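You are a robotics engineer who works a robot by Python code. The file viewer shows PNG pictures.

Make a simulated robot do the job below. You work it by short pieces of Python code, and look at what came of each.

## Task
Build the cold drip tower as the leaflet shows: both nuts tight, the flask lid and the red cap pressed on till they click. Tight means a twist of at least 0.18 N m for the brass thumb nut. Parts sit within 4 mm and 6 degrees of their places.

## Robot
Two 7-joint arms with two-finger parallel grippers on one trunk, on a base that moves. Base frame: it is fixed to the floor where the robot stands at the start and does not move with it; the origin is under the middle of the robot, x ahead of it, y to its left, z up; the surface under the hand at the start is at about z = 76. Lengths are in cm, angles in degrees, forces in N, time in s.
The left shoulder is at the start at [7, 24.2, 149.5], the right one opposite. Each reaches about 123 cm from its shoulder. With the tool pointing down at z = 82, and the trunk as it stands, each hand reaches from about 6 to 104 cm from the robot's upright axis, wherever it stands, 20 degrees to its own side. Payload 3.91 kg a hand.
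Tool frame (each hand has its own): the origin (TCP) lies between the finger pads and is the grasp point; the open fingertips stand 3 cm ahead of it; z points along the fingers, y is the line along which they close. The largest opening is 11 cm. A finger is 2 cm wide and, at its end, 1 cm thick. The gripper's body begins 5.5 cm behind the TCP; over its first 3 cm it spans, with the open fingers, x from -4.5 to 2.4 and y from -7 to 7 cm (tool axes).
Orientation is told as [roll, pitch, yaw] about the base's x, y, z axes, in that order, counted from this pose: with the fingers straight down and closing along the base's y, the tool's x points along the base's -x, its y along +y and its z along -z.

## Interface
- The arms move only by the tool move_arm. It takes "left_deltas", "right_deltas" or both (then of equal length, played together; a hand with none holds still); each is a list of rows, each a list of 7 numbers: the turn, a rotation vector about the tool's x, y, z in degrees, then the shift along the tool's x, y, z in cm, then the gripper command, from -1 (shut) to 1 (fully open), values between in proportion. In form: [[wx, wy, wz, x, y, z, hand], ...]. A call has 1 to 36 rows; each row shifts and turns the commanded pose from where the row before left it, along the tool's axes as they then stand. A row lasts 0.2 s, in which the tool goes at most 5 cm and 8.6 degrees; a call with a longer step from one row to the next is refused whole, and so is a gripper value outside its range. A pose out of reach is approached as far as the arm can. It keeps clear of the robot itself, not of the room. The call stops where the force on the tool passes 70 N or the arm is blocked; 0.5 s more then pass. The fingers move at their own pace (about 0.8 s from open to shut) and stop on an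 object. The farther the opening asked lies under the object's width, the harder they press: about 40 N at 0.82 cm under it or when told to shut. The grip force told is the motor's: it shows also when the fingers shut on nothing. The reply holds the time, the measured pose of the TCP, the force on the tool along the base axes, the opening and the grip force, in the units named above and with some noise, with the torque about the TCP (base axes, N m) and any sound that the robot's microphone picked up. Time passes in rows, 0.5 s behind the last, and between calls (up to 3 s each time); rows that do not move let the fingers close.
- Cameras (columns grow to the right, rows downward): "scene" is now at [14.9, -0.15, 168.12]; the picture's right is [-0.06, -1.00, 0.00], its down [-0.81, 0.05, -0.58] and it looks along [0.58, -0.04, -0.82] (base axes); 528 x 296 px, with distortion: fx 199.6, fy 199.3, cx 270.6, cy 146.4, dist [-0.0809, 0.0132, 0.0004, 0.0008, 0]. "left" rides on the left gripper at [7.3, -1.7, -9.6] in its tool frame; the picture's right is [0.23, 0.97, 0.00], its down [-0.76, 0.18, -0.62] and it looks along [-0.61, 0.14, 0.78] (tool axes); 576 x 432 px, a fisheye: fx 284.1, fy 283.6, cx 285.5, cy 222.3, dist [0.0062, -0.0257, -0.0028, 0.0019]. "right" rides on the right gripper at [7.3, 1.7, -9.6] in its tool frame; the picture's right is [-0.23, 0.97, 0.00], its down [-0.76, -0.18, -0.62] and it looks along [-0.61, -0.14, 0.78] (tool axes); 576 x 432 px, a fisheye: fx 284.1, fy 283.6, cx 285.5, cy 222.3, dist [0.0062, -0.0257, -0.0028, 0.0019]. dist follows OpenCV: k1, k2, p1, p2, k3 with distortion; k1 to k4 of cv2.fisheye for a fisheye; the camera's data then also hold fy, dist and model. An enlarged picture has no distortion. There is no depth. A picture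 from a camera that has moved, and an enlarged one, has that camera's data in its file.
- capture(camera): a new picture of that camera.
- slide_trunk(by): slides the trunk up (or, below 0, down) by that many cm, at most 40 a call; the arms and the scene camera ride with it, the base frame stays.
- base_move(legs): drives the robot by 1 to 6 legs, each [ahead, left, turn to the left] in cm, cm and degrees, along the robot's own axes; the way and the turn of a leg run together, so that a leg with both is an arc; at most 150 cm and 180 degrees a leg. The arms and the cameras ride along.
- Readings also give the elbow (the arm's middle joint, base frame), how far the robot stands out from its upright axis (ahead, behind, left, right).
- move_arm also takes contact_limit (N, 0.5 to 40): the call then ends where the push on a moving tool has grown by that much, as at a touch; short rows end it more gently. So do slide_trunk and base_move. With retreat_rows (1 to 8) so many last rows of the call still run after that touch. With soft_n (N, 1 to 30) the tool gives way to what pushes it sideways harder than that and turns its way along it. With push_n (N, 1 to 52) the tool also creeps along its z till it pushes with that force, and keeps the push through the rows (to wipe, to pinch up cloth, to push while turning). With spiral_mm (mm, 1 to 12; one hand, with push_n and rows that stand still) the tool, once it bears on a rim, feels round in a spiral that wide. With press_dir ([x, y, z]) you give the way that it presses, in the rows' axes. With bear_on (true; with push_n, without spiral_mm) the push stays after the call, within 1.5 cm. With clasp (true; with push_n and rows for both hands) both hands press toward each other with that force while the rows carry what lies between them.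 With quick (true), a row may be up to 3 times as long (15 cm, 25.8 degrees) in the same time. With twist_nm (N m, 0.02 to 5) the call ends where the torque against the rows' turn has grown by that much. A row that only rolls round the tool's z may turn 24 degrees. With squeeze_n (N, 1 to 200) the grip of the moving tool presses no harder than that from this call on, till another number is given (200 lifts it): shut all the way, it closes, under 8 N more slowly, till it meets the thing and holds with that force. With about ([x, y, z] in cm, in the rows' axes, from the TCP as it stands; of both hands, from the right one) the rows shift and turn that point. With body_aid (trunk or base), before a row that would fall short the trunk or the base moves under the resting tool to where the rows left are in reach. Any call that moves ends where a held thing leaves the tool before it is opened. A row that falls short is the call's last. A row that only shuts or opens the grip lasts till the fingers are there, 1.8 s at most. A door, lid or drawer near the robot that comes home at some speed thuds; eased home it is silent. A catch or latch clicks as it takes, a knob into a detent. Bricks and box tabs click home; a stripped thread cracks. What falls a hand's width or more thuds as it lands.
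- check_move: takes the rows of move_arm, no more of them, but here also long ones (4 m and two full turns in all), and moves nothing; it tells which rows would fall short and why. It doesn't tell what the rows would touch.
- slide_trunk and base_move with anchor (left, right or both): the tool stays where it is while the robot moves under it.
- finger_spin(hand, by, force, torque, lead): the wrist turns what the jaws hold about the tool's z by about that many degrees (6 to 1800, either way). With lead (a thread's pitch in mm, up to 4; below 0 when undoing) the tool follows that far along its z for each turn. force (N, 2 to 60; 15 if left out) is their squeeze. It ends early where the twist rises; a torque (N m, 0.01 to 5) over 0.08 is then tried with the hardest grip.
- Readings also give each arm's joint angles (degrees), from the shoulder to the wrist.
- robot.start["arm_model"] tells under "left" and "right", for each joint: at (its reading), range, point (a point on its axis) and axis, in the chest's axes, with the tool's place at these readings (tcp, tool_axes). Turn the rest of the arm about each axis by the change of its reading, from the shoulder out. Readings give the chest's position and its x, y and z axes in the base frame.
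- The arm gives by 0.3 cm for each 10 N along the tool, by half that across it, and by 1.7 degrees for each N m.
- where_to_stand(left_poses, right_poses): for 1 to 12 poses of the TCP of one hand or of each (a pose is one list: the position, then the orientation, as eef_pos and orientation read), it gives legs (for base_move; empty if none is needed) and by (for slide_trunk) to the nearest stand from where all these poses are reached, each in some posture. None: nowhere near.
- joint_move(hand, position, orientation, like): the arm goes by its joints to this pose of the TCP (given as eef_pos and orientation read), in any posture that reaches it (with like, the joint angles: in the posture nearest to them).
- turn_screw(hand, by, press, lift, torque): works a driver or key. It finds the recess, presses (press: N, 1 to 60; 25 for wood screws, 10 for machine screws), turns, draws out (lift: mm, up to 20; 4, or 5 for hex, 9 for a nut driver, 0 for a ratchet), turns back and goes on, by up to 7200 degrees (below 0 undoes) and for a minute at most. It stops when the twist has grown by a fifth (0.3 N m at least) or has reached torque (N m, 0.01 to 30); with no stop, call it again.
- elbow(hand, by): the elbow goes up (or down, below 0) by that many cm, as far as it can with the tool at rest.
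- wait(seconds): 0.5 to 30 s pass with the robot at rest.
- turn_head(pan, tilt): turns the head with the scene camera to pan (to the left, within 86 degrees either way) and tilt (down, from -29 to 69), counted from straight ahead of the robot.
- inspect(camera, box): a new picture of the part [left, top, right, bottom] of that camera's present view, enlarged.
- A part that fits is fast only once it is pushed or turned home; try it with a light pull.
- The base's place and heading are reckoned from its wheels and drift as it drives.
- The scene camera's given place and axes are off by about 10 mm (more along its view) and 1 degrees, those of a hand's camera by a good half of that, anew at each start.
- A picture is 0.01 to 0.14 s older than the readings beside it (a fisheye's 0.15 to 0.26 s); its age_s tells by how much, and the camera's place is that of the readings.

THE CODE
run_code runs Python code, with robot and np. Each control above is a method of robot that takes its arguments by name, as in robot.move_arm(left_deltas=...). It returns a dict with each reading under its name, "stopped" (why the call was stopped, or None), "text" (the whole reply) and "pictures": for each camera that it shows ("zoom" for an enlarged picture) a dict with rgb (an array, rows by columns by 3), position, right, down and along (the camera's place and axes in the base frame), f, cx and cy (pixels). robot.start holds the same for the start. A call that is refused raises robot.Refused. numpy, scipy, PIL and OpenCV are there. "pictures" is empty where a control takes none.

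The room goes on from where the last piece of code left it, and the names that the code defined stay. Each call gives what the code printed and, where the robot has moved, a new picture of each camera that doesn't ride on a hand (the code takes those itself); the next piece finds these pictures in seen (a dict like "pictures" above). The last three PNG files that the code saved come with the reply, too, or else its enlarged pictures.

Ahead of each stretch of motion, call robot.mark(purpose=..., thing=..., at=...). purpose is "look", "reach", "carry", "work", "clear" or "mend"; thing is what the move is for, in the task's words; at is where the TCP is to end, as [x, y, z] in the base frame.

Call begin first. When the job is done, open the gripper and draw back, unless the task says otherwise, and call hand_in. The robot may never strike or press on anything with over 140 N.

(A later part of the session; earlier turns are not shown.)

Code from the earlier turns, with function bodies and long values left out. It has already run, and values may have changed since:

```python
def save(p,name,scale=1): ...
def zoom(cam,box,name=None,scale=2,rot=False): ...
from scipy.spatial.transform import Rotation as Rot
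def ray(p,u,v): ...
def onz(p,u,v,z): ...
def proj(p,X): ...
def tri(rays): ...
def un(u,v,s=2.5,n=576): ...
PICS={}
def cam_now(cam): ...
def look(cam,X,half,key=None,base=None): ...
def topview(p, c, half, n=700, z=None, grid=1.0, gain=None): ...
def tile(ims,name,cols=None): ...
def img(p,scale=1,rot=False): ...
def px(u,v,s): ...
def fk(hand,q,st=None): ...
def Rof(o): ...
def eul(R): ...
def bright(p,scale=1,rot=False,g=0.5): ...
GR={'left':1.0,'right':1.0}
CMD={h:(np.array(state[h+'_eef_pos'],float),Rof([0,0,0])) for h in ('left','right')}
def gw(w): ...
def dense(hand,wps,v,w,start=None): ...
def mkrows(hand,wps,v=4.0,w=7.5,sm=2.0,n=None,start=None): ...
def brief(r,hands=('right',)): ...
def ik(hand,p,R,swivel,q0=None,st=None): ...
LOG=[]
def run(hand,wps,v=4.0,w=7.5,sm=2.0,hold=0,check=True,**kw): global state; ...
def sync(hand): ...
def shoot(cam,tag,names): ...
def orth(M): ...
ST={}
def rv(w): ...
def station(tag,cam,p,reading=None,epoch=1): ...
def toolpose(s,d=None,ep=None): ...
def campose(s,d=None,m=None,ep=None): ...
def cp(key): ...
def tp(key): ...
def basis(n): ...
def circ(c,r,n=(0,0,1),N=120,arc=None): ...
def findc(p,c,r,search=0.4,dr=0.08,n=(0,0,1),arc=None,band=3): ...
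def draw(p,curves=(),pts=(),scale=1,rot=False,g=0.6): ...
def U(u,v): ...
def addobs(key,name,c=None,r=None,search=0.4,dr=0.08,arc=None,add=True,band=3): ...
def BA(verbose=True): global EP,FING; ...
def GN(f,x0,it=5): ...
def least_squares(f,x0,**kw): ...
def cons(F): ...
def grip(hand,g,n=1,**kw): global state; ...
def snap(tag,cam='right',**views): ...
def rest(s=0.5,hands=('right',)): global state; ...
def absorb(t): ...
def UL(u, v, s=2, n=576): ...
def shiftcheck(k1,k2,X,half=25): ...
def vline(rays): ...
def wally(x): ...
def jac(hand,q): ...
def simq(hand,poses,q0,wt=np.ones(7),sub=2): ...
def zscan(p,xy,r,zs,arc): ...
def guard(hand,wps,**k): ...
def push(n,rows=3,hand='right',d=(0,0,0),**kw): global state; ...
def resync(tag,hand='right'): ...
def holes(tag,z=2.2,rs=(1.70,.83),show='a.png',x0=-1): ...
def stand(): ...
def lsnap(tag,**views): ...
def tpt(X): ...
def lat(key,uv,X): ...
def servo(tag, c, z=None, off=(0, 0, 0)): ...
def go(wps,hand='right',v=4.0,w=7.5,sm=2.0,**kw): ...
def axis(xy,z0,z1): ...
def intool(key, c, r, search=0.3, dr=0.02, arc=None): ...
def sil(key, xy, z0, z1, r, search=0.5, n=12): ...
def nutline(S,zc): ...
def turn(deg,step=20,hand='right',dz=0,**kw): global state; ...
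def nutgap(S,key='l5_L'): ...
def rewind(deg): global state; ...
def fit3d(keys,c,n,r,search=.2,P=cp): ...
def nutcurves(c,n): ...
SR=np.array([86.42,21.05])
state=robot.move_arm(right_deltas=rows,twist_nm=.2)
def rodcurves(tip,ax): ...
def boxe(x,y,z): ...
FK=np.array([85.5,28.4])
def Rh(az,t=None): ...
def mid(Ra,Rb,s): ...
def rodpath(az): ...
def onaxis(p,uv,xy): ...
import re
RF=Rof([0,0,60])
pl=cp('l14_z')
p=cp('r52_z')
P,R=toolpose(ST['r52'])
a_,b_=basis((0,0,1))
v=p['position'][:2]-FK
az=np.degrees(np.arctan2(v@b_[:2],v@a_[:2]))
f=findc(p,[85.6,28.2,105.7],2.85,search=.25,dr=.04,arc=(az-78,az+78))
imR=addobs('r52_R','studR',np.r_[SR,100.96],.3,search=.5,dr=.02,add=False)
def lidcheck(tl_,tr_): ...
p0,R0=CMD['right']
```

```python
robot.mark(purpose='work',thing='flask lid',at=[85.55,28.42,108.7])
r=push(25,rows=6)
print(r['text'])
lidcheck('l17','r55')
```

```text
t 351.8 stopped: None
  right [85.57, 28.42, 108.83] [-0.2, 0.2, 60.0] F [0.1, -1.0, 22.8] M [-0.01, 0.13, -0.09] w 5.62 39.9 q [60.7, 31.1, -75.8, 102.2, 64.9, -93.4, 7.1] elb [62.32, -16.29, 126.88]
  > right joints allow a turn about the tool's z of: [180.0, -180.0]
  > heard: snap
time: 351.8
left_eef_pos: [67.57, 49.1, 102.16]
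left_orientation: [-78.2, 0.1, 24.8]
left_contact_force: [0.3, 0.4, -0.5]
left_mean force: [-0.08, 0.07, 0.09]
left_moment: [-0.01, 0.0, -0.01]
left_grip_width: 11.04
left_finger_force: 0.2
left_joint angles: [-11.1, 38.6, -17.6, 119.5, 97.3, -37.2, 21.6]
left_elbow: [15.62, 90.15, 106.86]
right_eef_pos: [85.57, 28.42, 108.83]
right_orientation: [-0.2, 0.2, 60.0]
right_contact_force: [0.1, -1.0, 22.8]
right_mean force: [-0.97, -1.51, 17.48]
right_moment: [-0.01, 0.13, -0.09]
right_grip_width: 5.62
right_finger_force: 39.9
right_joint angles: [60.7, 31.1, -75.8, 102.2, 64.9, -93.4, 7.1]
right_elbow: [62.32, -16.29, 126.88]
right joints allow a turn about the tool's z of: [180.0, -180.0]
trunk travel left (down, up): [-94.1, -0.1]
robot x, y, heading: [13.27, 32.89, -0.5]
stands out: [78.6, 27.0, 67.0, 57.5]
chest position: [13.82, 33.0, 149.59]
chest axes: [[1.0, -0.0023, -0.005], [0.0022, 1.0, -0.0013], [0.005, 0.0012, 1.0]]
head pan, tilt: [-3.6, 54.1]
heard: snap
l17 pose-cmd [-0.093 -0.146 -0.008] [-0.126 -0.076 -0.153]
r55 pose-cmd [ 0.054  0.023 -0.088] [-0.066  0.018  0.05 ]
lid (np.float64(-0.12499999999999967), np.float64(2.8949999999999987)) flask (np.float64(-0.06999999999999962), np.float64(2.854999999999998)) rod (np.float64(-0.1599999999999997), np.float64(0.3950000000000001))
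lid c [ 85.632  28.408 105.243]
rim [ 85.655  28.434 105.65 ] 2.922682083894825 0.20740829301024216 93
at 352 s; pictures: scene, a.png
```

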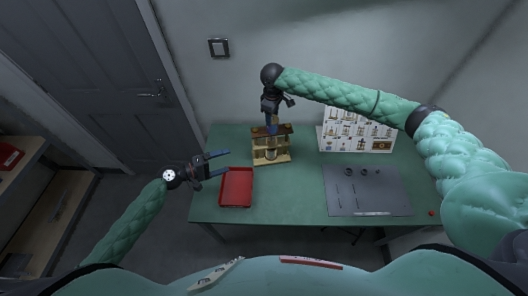

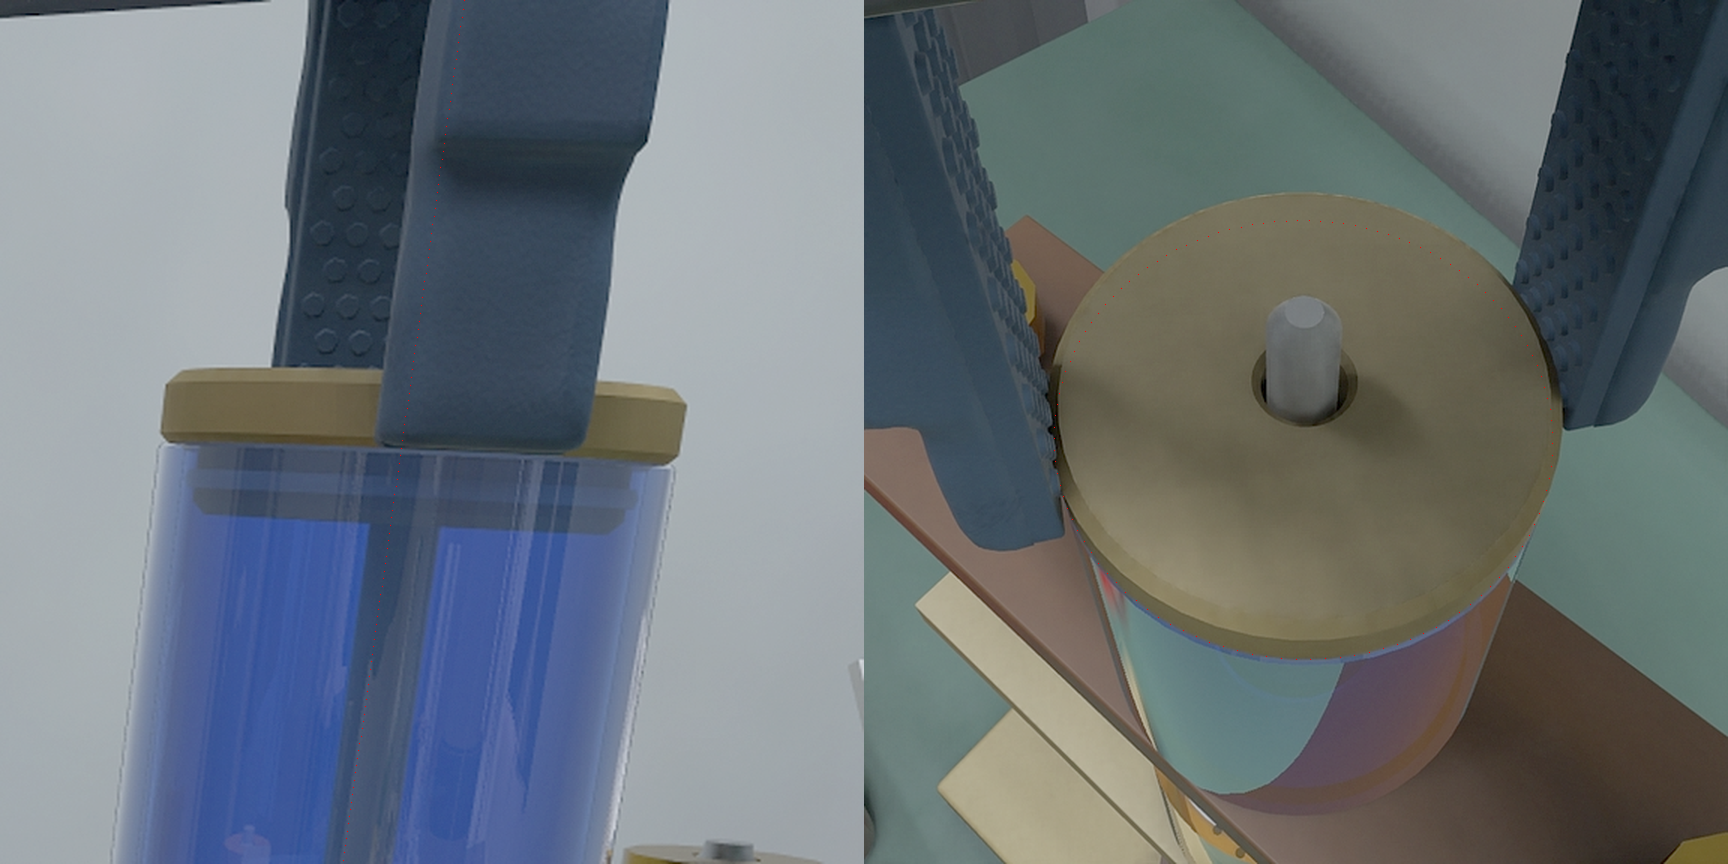

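```python
CP=np.array([49.7,-47.0])
s,=snap('s9','scene',cap=([*CP,77],4))
ims=[]
for k in ['r20_cap','r21_cap','s9_cap']:
    p=cp(k);print(k,p['rgb'].shape,p['position'])
    ims.append(draw(p,[circ([*CP,76.08],1,N=40),circ([*CP,77.8],1,N=40)],scale=1,rot=False))
tile(ims,'a.png')
print([k for k in PICS if 'leaf' in k or 'lf' in k])
```

```text
r20_cap (576, 576, 3) [ 58.379 -44.22   98.076]
r21_cap (576, 576, 3) [ 58.114 -44.112  93.257]
s9_cap (296, 528, 3) [ 26.769  33.234 168.479]
[]
at 352 s; pictures: a.png
```

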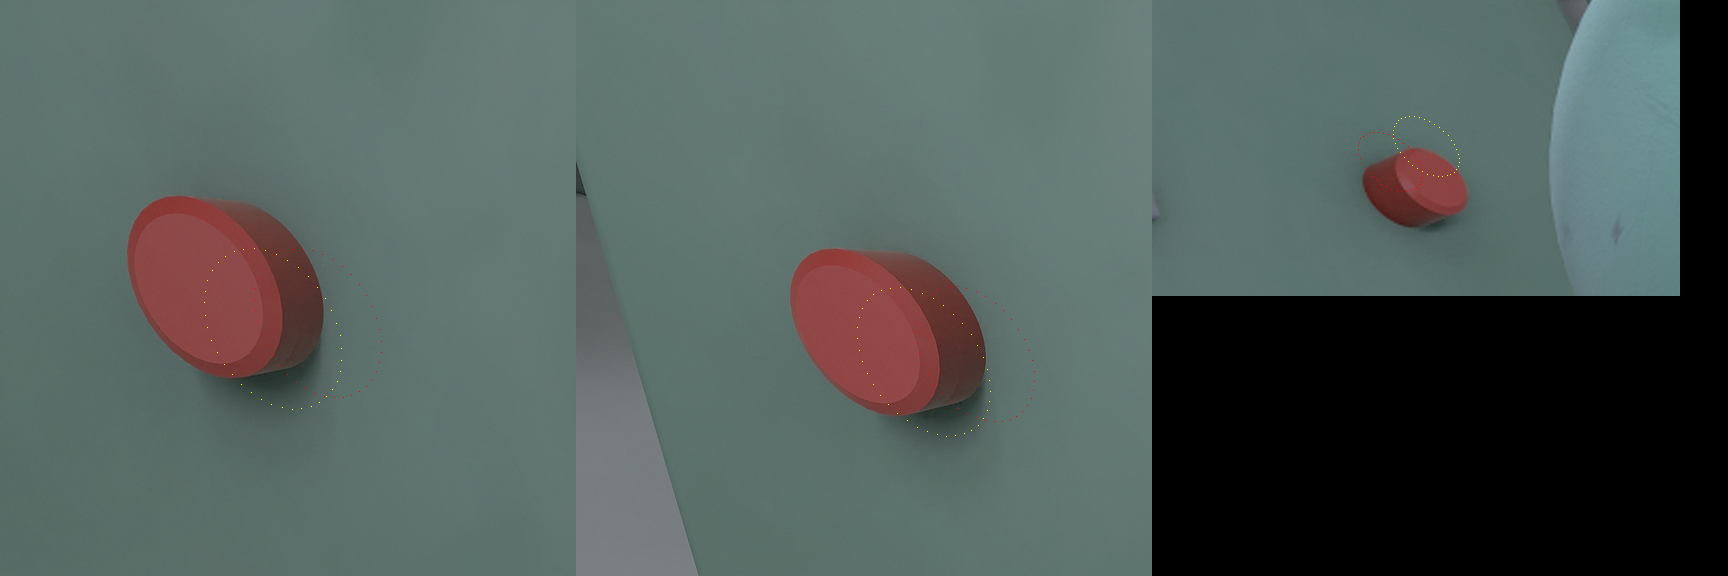

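```python
rs=[ray(cp('r20_cap'),198,288),ray(cp('r21_cap'),858-576,334),ray(cp('s9_cap'),1433-1152,179)]
print(tri(rs),tri(rs[:2]))
for k,uv in [('r20_cap',(198,288)),('r21_cap',(282,334))]:
    c=onz(cp(k),*uv,77.85);f=findc(cp(k),c,.95,search=.15,dr=.06);print(k,f['c'],f['r'],f['rms'])
    f2=findc(cp(k),f['c']-[0,0,.2],1.13,search=.08,dr=.06);print('   ',f2['c'],f2['r'],f2['rms'])
CP=f['c'][:2]
tile([draw(cp(k),[circ([*CP,76.08],f2['r'],N=60),circ([*CP,77.85],f['r'],N=60)],scale=1.5) for k in ['r20_cap','r21_cap']],'a.png')
p0,R0=CMD['right'];g0=GR['right'];GR['right']=gw(7)
for yaw in (0,20,-20):
    RC=Rof([0,0,yaw])
    wps=[(p0+[0,0,4.5],RF,gw(7),2),([80,15,112],mid(RF,RC,.15),gw(6),4.5),([62,-25,96],mid(RF,RC,.8),gw(4.5),4.5),([*CP,87],RC,gw(4.5),4),([*CP,83.5],RC,None,2)]
    guard('right',wps)
    rows,poses=mkrows('right',wps);print(robot.check_move(right_deltas=rows)['text'])
GR['right']=g0
S=simq('right',poses,state['right_joint angles'])
for q,E in S[::3]: print(np.round(q),E.round())
```

```text
(array([ 48.644, -46.743,  77.688]), [0.06523441921902198, 0.0670641121855504, 0.013143759914886354]) (array([ 48.552, -46.771,  77.529]), [0.06511326360602215, 0.06511326360602143])
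r20_cap [ 48.689 -46.702  77.85 ] 0.8985662069715472 0.1055509791038334
    [ 48.691 -46.702  77.65 ] 1.0987402615410466 0.1693729548357846
r21_cap [ 48.772 -46.812  77.85 ] 0.894786984940671 0.126856410582154
    [ 48.774 -46.812  77.65 ] 1.0942483047838563 0.16873343455431872
rows 27 elbow-wall 10.4 elbow zmin 127.3 qmin [ 26.  31. -84.  92.  66. -96.   5.] qmax [ 62.  92. -71. 120.  86. -32.  21.] end [ 21. -46. 146.]
every row is in reach
rows 27 elbow-wall 10.4 elbow zmin 127.3 qmin [ 27.  31. -86.  92.  66. -96. -15.] qmax [ 62.  92. -72. 120.  86. -32.  10.] end [ 21. -46. 146.]
every row is in reach
rows 27 elbow-wall 10.4 elbow zmin 127.3 qmin [ 24.  31. -83.  92.  66. -96.   7.] qmax [ 62.  92. -70. 120.  86. -32.  37.] end [ 21. -46. 146.]
every row is in reach
[ 61.  31. -76. 102.  66. -94.   7.] [ 62. -16. 127.]
[ 62.  34. -74. 106.  68. -96.  10.] [ 61. -19. 129.]
[ 57.  48. -71. 115.  68. -93.  17.] [ 52. -29. 130.]
[ 50.  61. -70. 119.  66. -86.  24.] [ 43. -37. 132.]
[ 43.  73. -70. 120.  66. -75.  31.] [ 33. -42. 136.]
[ 37.  82. -71. 116.  67. -63.  36.] [ 26. -45. 142.]
[ 32.  89. -75. 110.  71. -51.  36.] [ 23. -46. 146.]
[ 28.  92. -79. 102.  77. -40.  31.] [ 21. -46. 148.]
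[ 25.  91. -82.  94.  86. -33.  25.] [ 21. -46. 147.]
at 352 s; pictures: scene, a.png
```

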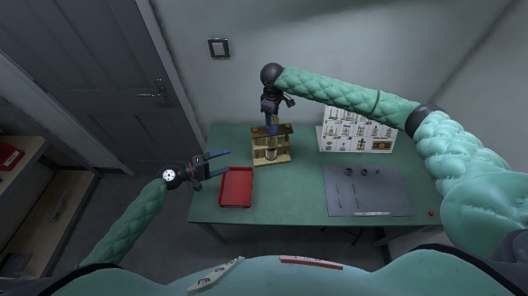

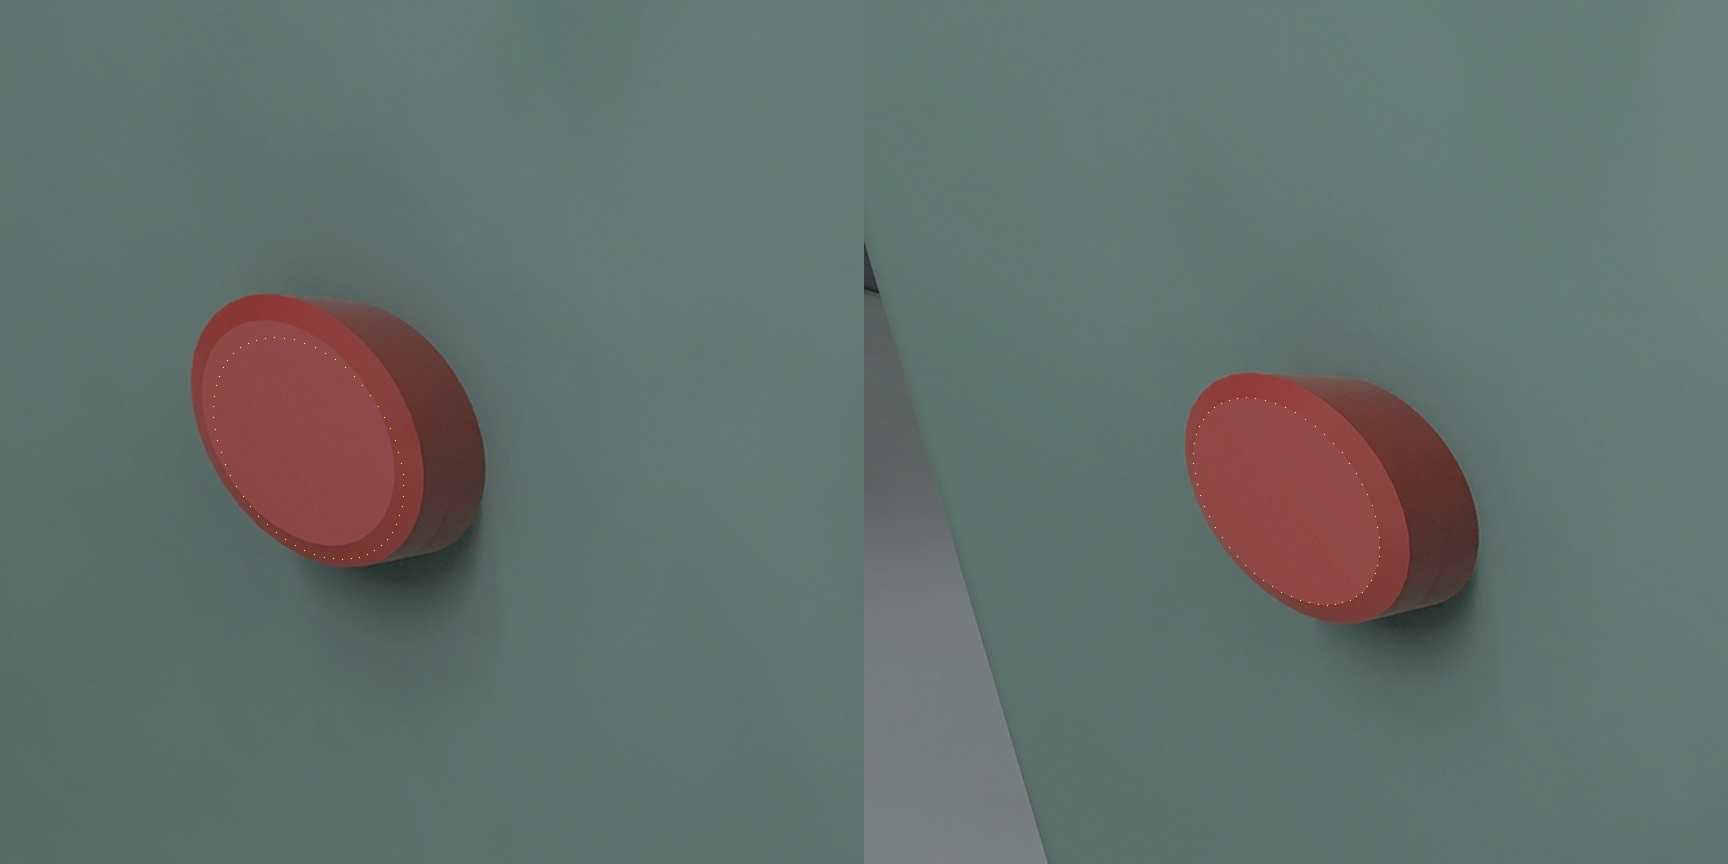

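```python
import ast
o=[]
for t in LOG:
    try:
        g=lambda k: ast.literal_eval(re.search(k+r': (.*)',t).group(1))
        E=g('right_elbow');b=g('robot x, y, heading');so=g('stands out')
        o.append((round(E[1]-wally(E[0]),1),round(b[1]-so[3]-wally(E[0]),1),g('time'),E,b,g('right_eef_pos')))
    except Exception as e: pass
for x in sorted(o)[:10]: print(x)
print([(k,np.round(p['along'],2)) for k,p in PICS.items() if p.get('cam')=='scene' and 'dist' in p])
print([k for k in PICS if not re.match(r'[rls]\d+_',k)])
```

```text
(8.7, -0.4, 31.4, [11.82, -46.79, 110.52], [11.01, 15.12, 0.1], [60.65, -33.39, 88.13])
(11.9, -0.1, 96.5, [19.49, -44.26, 137.4], [13.27, 32.89, -0.5], [59.71, -51.46, 88.61])
(13.1, -1.4, 240.4, [27.36, -43.73, 136.16], [13.27, 32.89, -0.5], [62.2, -42.62, 82.92])
(13.4, -0.1, 98.1, [19.27, -42.7, 132.22], [13.27, 32.89, -0.5], [59.44, -51.35, 83.7])
(13.5, 3.6, 136.7, [27.39, -43.28, 135.04], [13.27, 32.89, -0.5], [66.46, -46.24, 84.03])
(13.6, -0.3, 99.7, [19.05, -42.45, 131.99], [13.27, 32.89, -0.5], [59.5, -51.51, 83.68])
(14.2, 0.6, 241.7, [28.25, -42.69, 133.99], [13.27, 32.89, -0.5], [62.06, -40.96, 79.54])
(14.2, 0.6, 242.7, [28.25, -42.69, 133.99], [13.27, 32.89, -0.5], [62.1, -40.94, 79.57])
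(14.3, 5.4, 296.8, [28.68, -42.63, 133.53], [13.27, 32.89, -0.5], [67.87, -22.08, 90.29])
(14.7, 4.3, 138.2, [28.62, -42.25, 132.05], [13.27, 32.89, -0.5], [66.67, -46.05, 79.68])
[('s2_full', array([ 0.58, -0.04, -0.81])), ('s3_full', array([ 0.58, -0.04, -0.81])), ('s4_full', array([ 0.58, -0.04, -0.81])), ('s5_full', array([ 0.58, -0.04, -0.81])), ('s6_full', array([ 0.58, -0.04, -0.81])), ('s7_full', array([ 0.58, -0.04, -0.81])), ('s8_full', array([ 0.58, -0.04, -0.81])), ('s9_full', array([ 0.58, -0.04, -0.81]))]
[]
at 352 s; pictures: none, as the robot has not moved
```

```python
CP=np.array([48.73,-46.76])
p0,R0=CMD['right'];g0=GR['right'];GR['right']=gw(7)
RC=Rof([0,0,0])
for via in [([80,15,112],[62,-25,96]),([84,15,112],[80,-30,88]),([70,22,113],[48,-10,90]),([80,15,112],[62,0,86]),([80,15,115],[60,-40,108])]:
    wps=[(p0+[0,0,4.5],RF,gw(7),2),(via[0],mid(RF,RC,.15),gw(6),4.5),(via[1],mid(RF,RC,.8),gw(4.5),4.5),([*CP,87],RC,gw(4.5),4),([*CP,83.5],RC,None,2)]
    print(via,end=' ');guard('right',wps)
# with the elbow lowered first
def swivel(q,dz):
    q=np.array(q,float);J,t0,T0,E0=jac('right',q)
    for i in range(400):
        J,t,T,E=jac('right',q)
        if E[2]<=E0[2]+dz: break
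        n=np.linalg.svd(J)[2][-1]
        if jac('right',q+n*.2)[3][2]>E[2]: n=-n
        q=q+n*.3+np.degrees(np.linalg.pinv(J)@np.r_[(t0-t)/100,Rot.from_matrix(T0@T.T).as_rotvec()])
    return q
wps=[(p0+[0,0,4.5],RF,gw(7),2),([80,15,112],mid(RF,RC,.15),gw(6),4.5),([62,-25,96],mid(RF,RC,.8),gw(4.5),4.5),([*CP,87],RC,gw(4.5),4),([*CP,83.5],RC,None,2)]
rows,poses=mkrows('right',wps)
for dz in (-6,-10,-14,-18):
    q=swivel(state['right_joint angles'],dz);S=simq('right',poses,q)
    print(dz,q.round(),min(E[1]-wally(E[0]) for q_,E in S).round(1),S[-1][1].round(),S[-1][0].round())
GR['right']=g0
```

```text
([80, 15, 112], [62, -25, 96]) rows 27 elbow-wall 10.4 elbow zmin 127.3 qmin [ 26.  31. -84.  92.  66. -96.   5.] qmax [ 62.  92. -71. 120.  86. -32.  21.] end [ 21. -46. 146.]
([84, 15, 112], [80, -30, 88]) rows 30 elbow-wall 10.5 elbow zmin 127.3 qmin [ 21.  31. -79.  86.  66. -96.   5.] qmax [ 62.  91. -70. 109.  86. -32.  10.] end [ 21. -46. 146.]
([70, 22, 113], [48, -10, 90]) rows 29 elbow-wall 10.4 elbow zmin 127.3 qmin [ 24.  31. -83.  92.  45. -98.   5.] qmax [ 62.  93. -74. 133.  86. -32.  47.] end [ 21. -46. 146.]
([80, 15, 112], [62, 0, 86]) rows 30 elbow-wall 10.5 elbow zmin 126.4 qmin [ 22.  31. -81.  92.  49. -96.   5.] qmax [ 62.  92. -72. 119.  86. -32.  46.] end [ 21. -46. 146.]
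([80, 15, 115], [60, -40, 108]) rows 29 elbow-wall 10.3 elbow zmin 127.3 qmin [ 31.  31. -90.  92.  66. -96.   1.] qmax [ 62.  99. -68. 122.  86. -32.  14.] end [ 21. -46. 146.]
-6 [  52.   28.  -65.  102.   58. -101.    3.] 10.5 [ 21. -46. 146.] [  7.  89. -65.  92.  85. -32.   5.]
-10 [  47.   26.  -57.  102.   53. -106.   -0.] 10.6 [ 21. -46. 146.] [-11.  89. -47.  92.  85. -32.   5.]
-14 [  41.   22.  -50.  102.   47. -111.   -5.] 12.3 [  7. -41. 132.] [-44.  66.  11.  92.  68. -57.  -4.]
-18 [  36.   17.  -42.  102.   39. -116.  -11.] 23.3 [  2. -30. 116.] [-32.  44.  25.  92.  51. -78. -17.]
at 352 s; pictures: none, as the robot has not moved
```

```python
robot.mark(purpose='look',thing='red cap',at=[float(x) for x in state['right_eef_pos']])
state=robot.turn_head(pan=-80,tilt=30);brief(state,('right',))
b=cam_now('scene');b['cam']='scene';PICS['wall_full']=b
print(b['position'],b['along'])
W=lambda x,z:[x,wally(x),z]
cv=[circ(W(21,146),10,(0.057,1,0)),np.array([W(x,0) for x in np.linspace(-80,120,200)]),np.array([W(x,76) for x in np.linspace(-80,120,200)])]
draw(b,cv,scale=3,g=.8).save('a.png')
```

```text
t 353.7 stopped: None
  right [85.58, 28.42, 108.83] [-0.1, 0.3, 60.0] F [-1.1, -2.4, 23.6] M [0.02, 0.13, -0.03] w 5.62 40.5 q [60.7, 31.0, -75.8, 102.1, 65.0, -93.4, 7.0] elb [62.32, -16.29, 126.88]
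[ 20.65  22.85 172.29] [ 0.145 -0.855 -0.499]
at 354 s; pictures: scene, a.png
```

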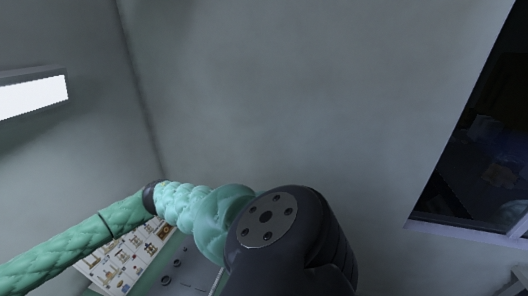

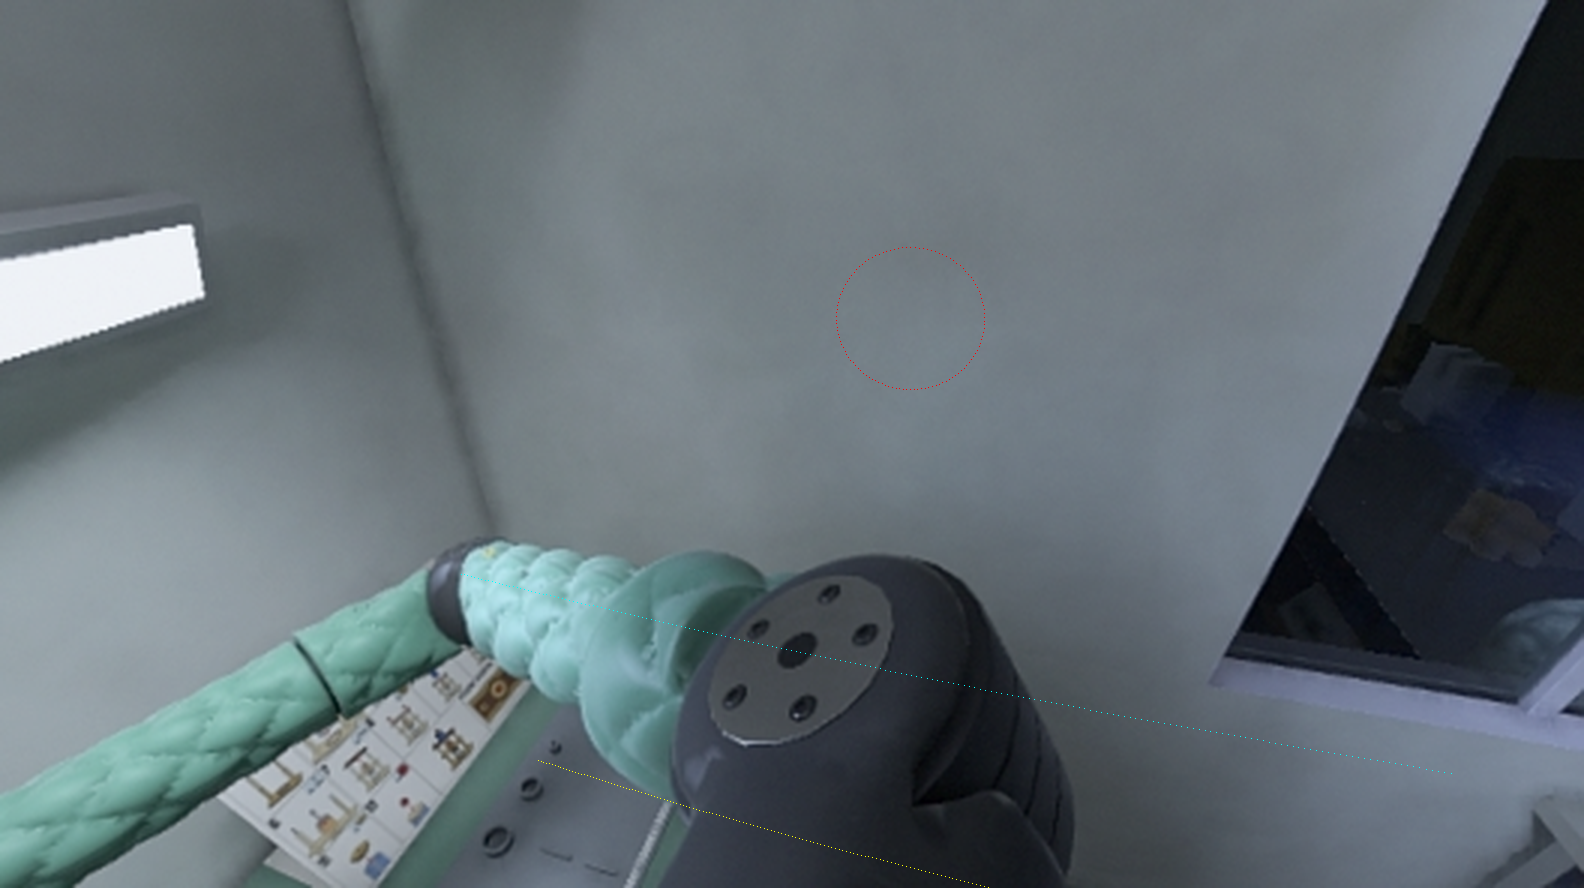

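```python
state=robot.turn_head(pan=-3.6,tilt=54.1)
robot.mark(purpose='clear',thing='flask lid',at=[85.57,28.42,112.5])
r=robot.move_arm(right_deltas=[[0,0,0,0,0,-.3,-1],[0,0,0,0,0,-.3,-1],[0,0,0,0,0,0,gw(7.2)]]);state=r;LOG.append(r['text']);GR['right']=gw(7.2);sync('right');brief(r,('right',))
assert state['right_grip_width']>6.8 and not r['stopped']
robot.mark(purpose='reach',thing='red cap',at=[*map(float,CP),79.6])
p0,R0=CMD['right']
wps=[(p0+[0,0,4.5],RF,gw(7.2),2),([80,15,112],mid(RF,RC,.15),gw(6),4.5),([62,-25,96],mid(RF,RC,.8),gw(4.2),4.5),([*CP,87.5],RC,gw(4.2),4),([*CP,83.5],RC,None,2)]
go(wps,hold=2)
a,=lsnap('l18',z=([85.5,28.4,103],6.5))
c,=snap('r56',z=([*CP,77.5],3))
im=addobs('r56_z','cap',np.r_[CP,77.88],.9,search=.9,dr=.03,add=False)
tile([draw(cp('l18_z'),[axis(FK,96,110)],scale=1.5,rot=-90),draw(cp('r56_z'),[circ(im.fit['c'],im.fit['r']),circ(im.fit['c']-[0,0,1.8],1.1)],scale=1.5,rot=True)],'a.png')
bright(PICS['r56_full'],2,True).save('b.png')
```

```text
t 356.5 stopped: None
  right [85.61, 28.23, 108.11] [-0.1, 0.4, 60.1] F [0.6, 0.4, -0.2] M [0.0, -0.01, -0.02] w 7.24 0.2 q [60.5, 31.2, -75.9, 102.4, 64.7, -93.3, 7.2] elb [62.41, -16.58, 126.55]
  > right joints allow a turn about the tool's z of: [180.0, -180.0]
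rows 27 elbow-wall 10.5 elbow zmin 127.0 qmin [ 26.  31. -85.  93.  66. -96.   5.] qmax [ 62.  93. -71. 121.  85. -32.  22.] end [ 21. -46. 146.]
t 362.9 stopped: None
  right [48.72, -46.48, 83.3] [0.1, -0.2, -0.2] F [0.5, 0.5, 0.1] M [-0.04, 0.02, -0.01] w 4.25 0.0 q [21.3, 88.9, -79.8, 92.2, 84.5, -31.2, 6.3] elb [22.34, -45.64, 145.13]
  > right joints allow a turn about the tool's z of: [160.0, -170.0]
l18 pose-cmd [-0.118 -0.389  0.282] [ 0.067 -0.078 -0.126]
r56 pose-cmd [ 0.053  0.201 -0.195] [ 0.136 -0.159 -0.165]
r56_z cap [ 48.785 -46.624  77.88 ] 0.934 rms 0.45 59
at 363 s; pictures: scene, a.png, b.png
```

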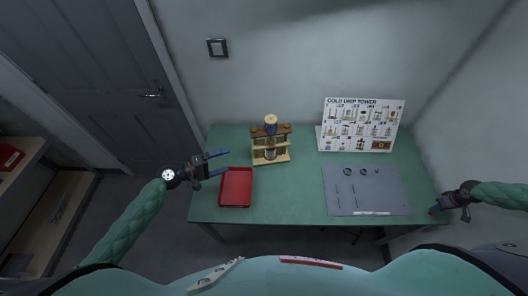

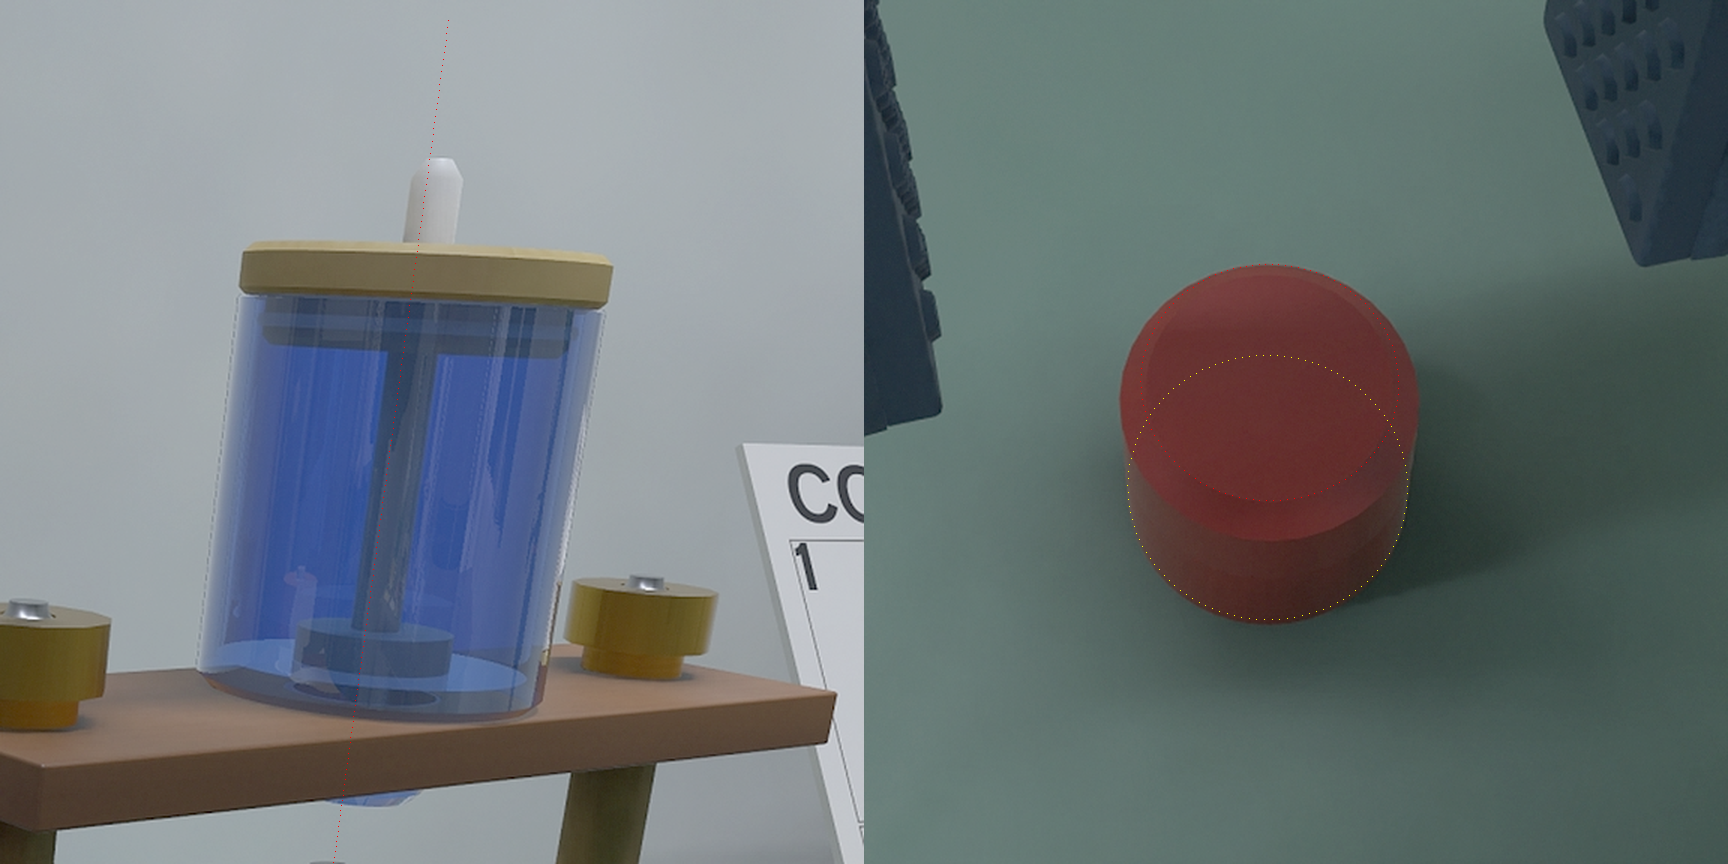

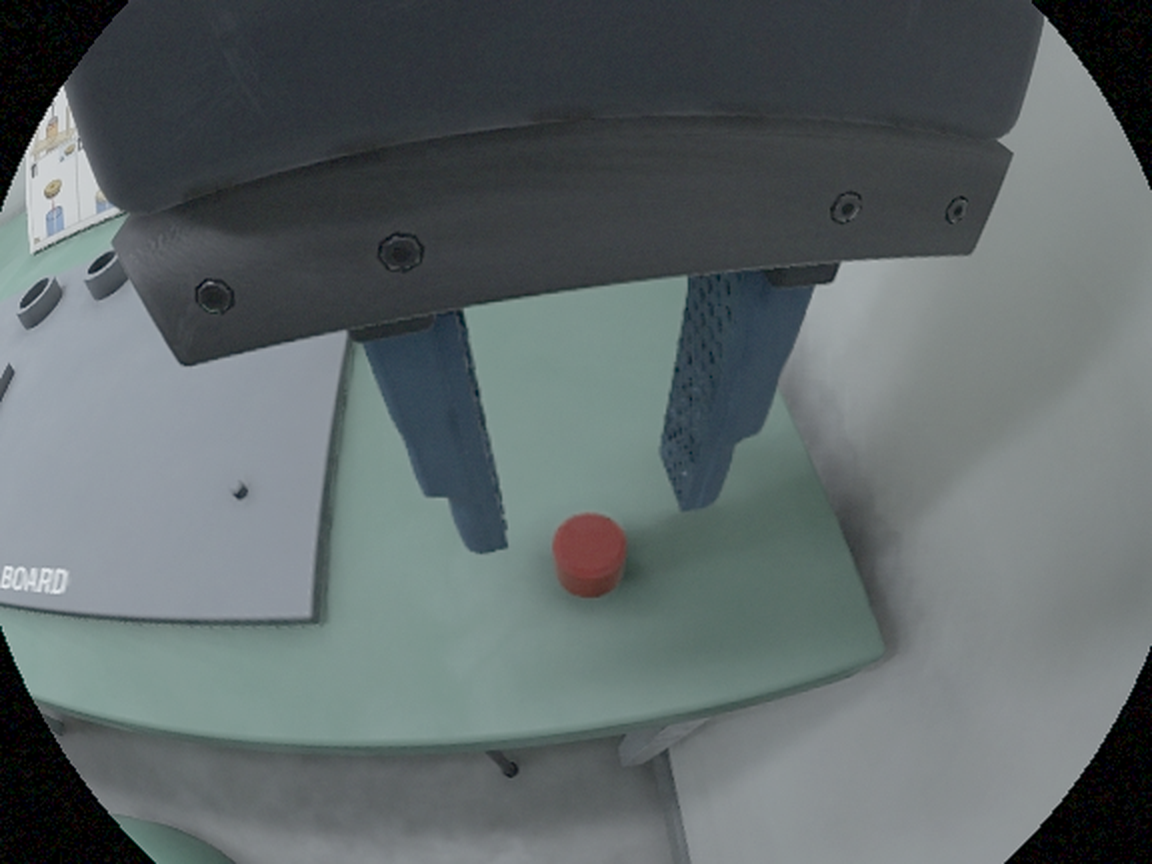

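```python
f=findc(cp('r56_z'),[48.76,-46.62,77.68],1.1,search=.08,dr=.03);print(f['c'],f['r'],f['rms'],f['n'])
xy=servo('r56',f['c'])
go([([xy[0],xy[1]+0.05,79.73],RC,gw(3.3),1.5)],sm=2,hold=1)
grip('right',-1,squeeze_n=40)
rest()
c,=snap('r57',z=([*CP,77.5],2.5))
f=intool('r57_z',[0,0,2.05],1.1,search=.3,dr=.03)
f2=intool('r57_z',f['c']-[0,0,.2],.9,search=.04,dr=.02)
tile([draw(tp('r57_z'),[circ(f['c'],f['r']),circ(f2['c'],f2['r']),circ(f['c']+[0,0,1.6],1.1)],scale=2,rot=True)],'a.png')
```

```text
[ 48.737 -46.611  77.68 ] 1.0913759306873727 0.19145680460945638 116
rows 5 elbow-wall 10.3 elbow zmin 142.0 qmin [ 21.  85. -80.  88.  84. -32.   6.] qmax [ 21.  88. -80.  92.  84. -31.   7.] end [ 22. -46. 142.]
t 364.2 stopped: None
  right [48.82, -46.58, 79.66] [0.2, -0.1, -0.2] F [-0.2, -0.9, -0.3] M [-0.01, 0.01, 0.02] w 3.31 0.1 q [20.3, 85.5, -80.1, 88.3, 84.8, -30.0, 5.3] elb [23.11, -44.76, 142.32]
  > right joints allow a turn about the tool's z of: [160.0, -170.0]
t 365.0 stopped: None
  right [48.82, -46.58, 79.68] [0.4, -0.1, -0.3] F [0.2, 0.1, -0.2] M [-0.03, 0.03, -0.02] w 2.03 40.4 q [20.3, 85.5, -80.1, 88.3, 84.9, -30.1, 5.1] elb [23.08, -45.09, 142.51]
  > right joints allow a turn about the tool's z of: [160.0, -170.0]
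t 365.5 stopped: None
  right [48.82, -46.58, 79.69] [0.4, -0.1, -0.3] F [-0.1, 1.4, 0.8] M [0.0, 0.02, 0.01] w 2.03 40.0 q [20.3, 85.5, -80.1, 88.3, 84.9, -30.1, 5.1] elb [23.08, -45.09, 142.51]
r57 pose-cmd [ 0.084  0.259 -0.049] [ 0.399 -0.025 -0.245]
r57_z at z [0.132 0.008 2.05 ] 1.094 by size [ 0.092 -0.003  2.116] 0.29 100
r57_z at z [0.131 0.007 1.85 ] 0.894 by size [ 0.087 -0.004  1.921] 0.2 118
at 366 s; pictures: scene, a.png
```

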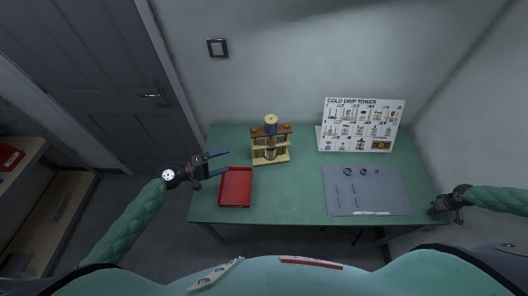

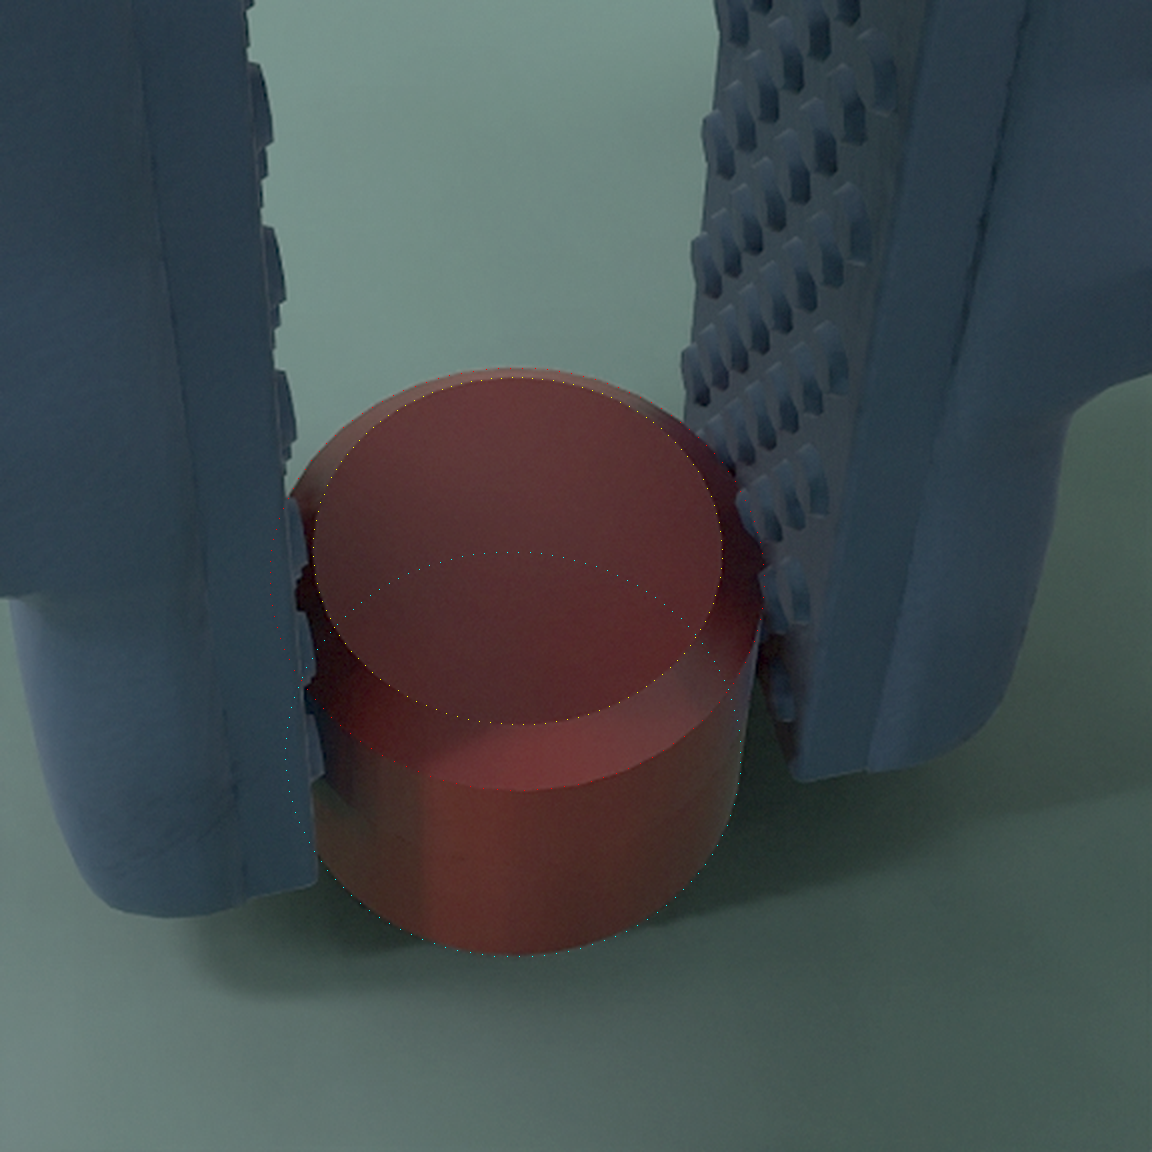

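```python
robot.mark(purpose='carry',thing='red cap',at=[85.58,28.42,110.4])
capT=np.array([0.09,0,3.72])
p0=CMD['right'][0]
tg=np.array([85.5,28.3])
go([(p0+[0.3,0.6,4.5],RC,None,2.5),([56,-33,93],mid(RC,RF,.12),None,4.5),([76,8,112],mid(RC,RF,.8),None,4.5),([84,25,115],RF,None,4.5),([*tg,114.8],RF,None,2.5),([*tg,113.1],RF,None,1.2)],hold=2)
a,=lsnap('l19',z=([85.5,28.4,107.8],3.8))
b,=snap('r58',z=([85.5,28.4,107.5],4))
tile([draw(cp('l19_z'),[axis(FK,100,113)],scale=1.5,rot=-90),draw(cp('r58_z'),[circ([*FK,106.3],2.9)],scale=1.5,rot=True)],'a.png')
```

```text
rows 26 elbow-wall 10.1 elbow zmin 126.1 qmin [  21.   30.  -80.   89.   65. -100.    6.] qmax [ 60.  91. -65. 122.  84. -31.  20.] end [ 62. -16. 126.]
Traceback (most recent call last):
  File "code118", line 5, in <module>
    go([(p0+[0.3,0.6,4.5],RC,None,2.5),([56,-33,93],mid(RC,RF,.12),None,4.5),([76,8,112],mid(RC,RF,.8),None,4.5),([84,25,115],RF,None,4.5),([*tg,114.8],RF,None,2.5),([*tg,113.1],RF,None,1.2)],hold=2)
    ~~^^^^^^^^^^^^^^^^^^^^^^^^^^^^^^^^^^^^^^^^^^^^^^^^^^^^^^^^^^^^^^^^^^^^^^^^^^^^^^^^^^^^^^^^^^^^^^^^^^^^^^^^^^^^^^^^^^^^^^^^^^^^^^^^^^^^^^^^^^^^^^^^^^^^^^^^^^^^^^^^^^^^^^^^^^^^^^^^^^^^^^^^^^^^^^^^^
  File "code53", line 3, in go
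    assert guard(hand,wps,v=v,w=w,sm=sm)>10.2
           ^^^^^^^^^^^^^^^^^^^^^^^^^^^^^^^^^^
AssertionError
at 366 s; pictures: none, as the robot has not moved
```

```python
go([(p0+[0.5,0.6,3],RC,None,2),([59,-36,86.5],mid(RC,RF,.12),None,4),([79,8,110],mid(RC,RF,.8),None,4.5),([84.5,25,115],RF,None,4.5),([*tg,114.8],RF,None,2.5),([*tg,113.1],RF,None,1.2)],hold=2)
a,=lsnap('l19',z=([85.5,28.4,107.8],3.8))
b,=snap('r58',z=([85.5,28.4,107.5],4))
tile([draw(cp('l19_z'),[axis(FK,100,113)],scale=1.5,rot=-90),draw(cp('r58_z'),[circ([*FK,106.3],2.9)],scale=1.5,rot=True)],'a.png')
```

```text
rows 27 elbow-wall 10.4 elbow zmin 127.0 qmin [ 21.  30. -80.  89.  65. -99.   6.] qmax [ 62.  87. -68. 117.  84. -31.  16.] end [ 62. -16. 127.]
t 372.0 stopped: None
  right [85.48, 28.49, 113.32] [-0.3, -0.4, 59.8] F [-0.8, -0.2, -0.1] M [-0.01, 0.01, 0.0] w 2.03 39.6 q [63.6, 31.8, -75.0, 104.9, 67.8, -95.3, 9.0] elb [63.14, -17.23, 129.1]
  > right joints allow a turn about the tool's z of: [170.0, -180.0]
l19 pose-cmd [-0.095 -0.111  0.158] [-0.077 -0.079 -0.109]
r58 pose-cmd [0.013 0.207 0.24 ] [ 0.144 -0.405 -0.132]
at 372 s; pictures: scene, a.png
```

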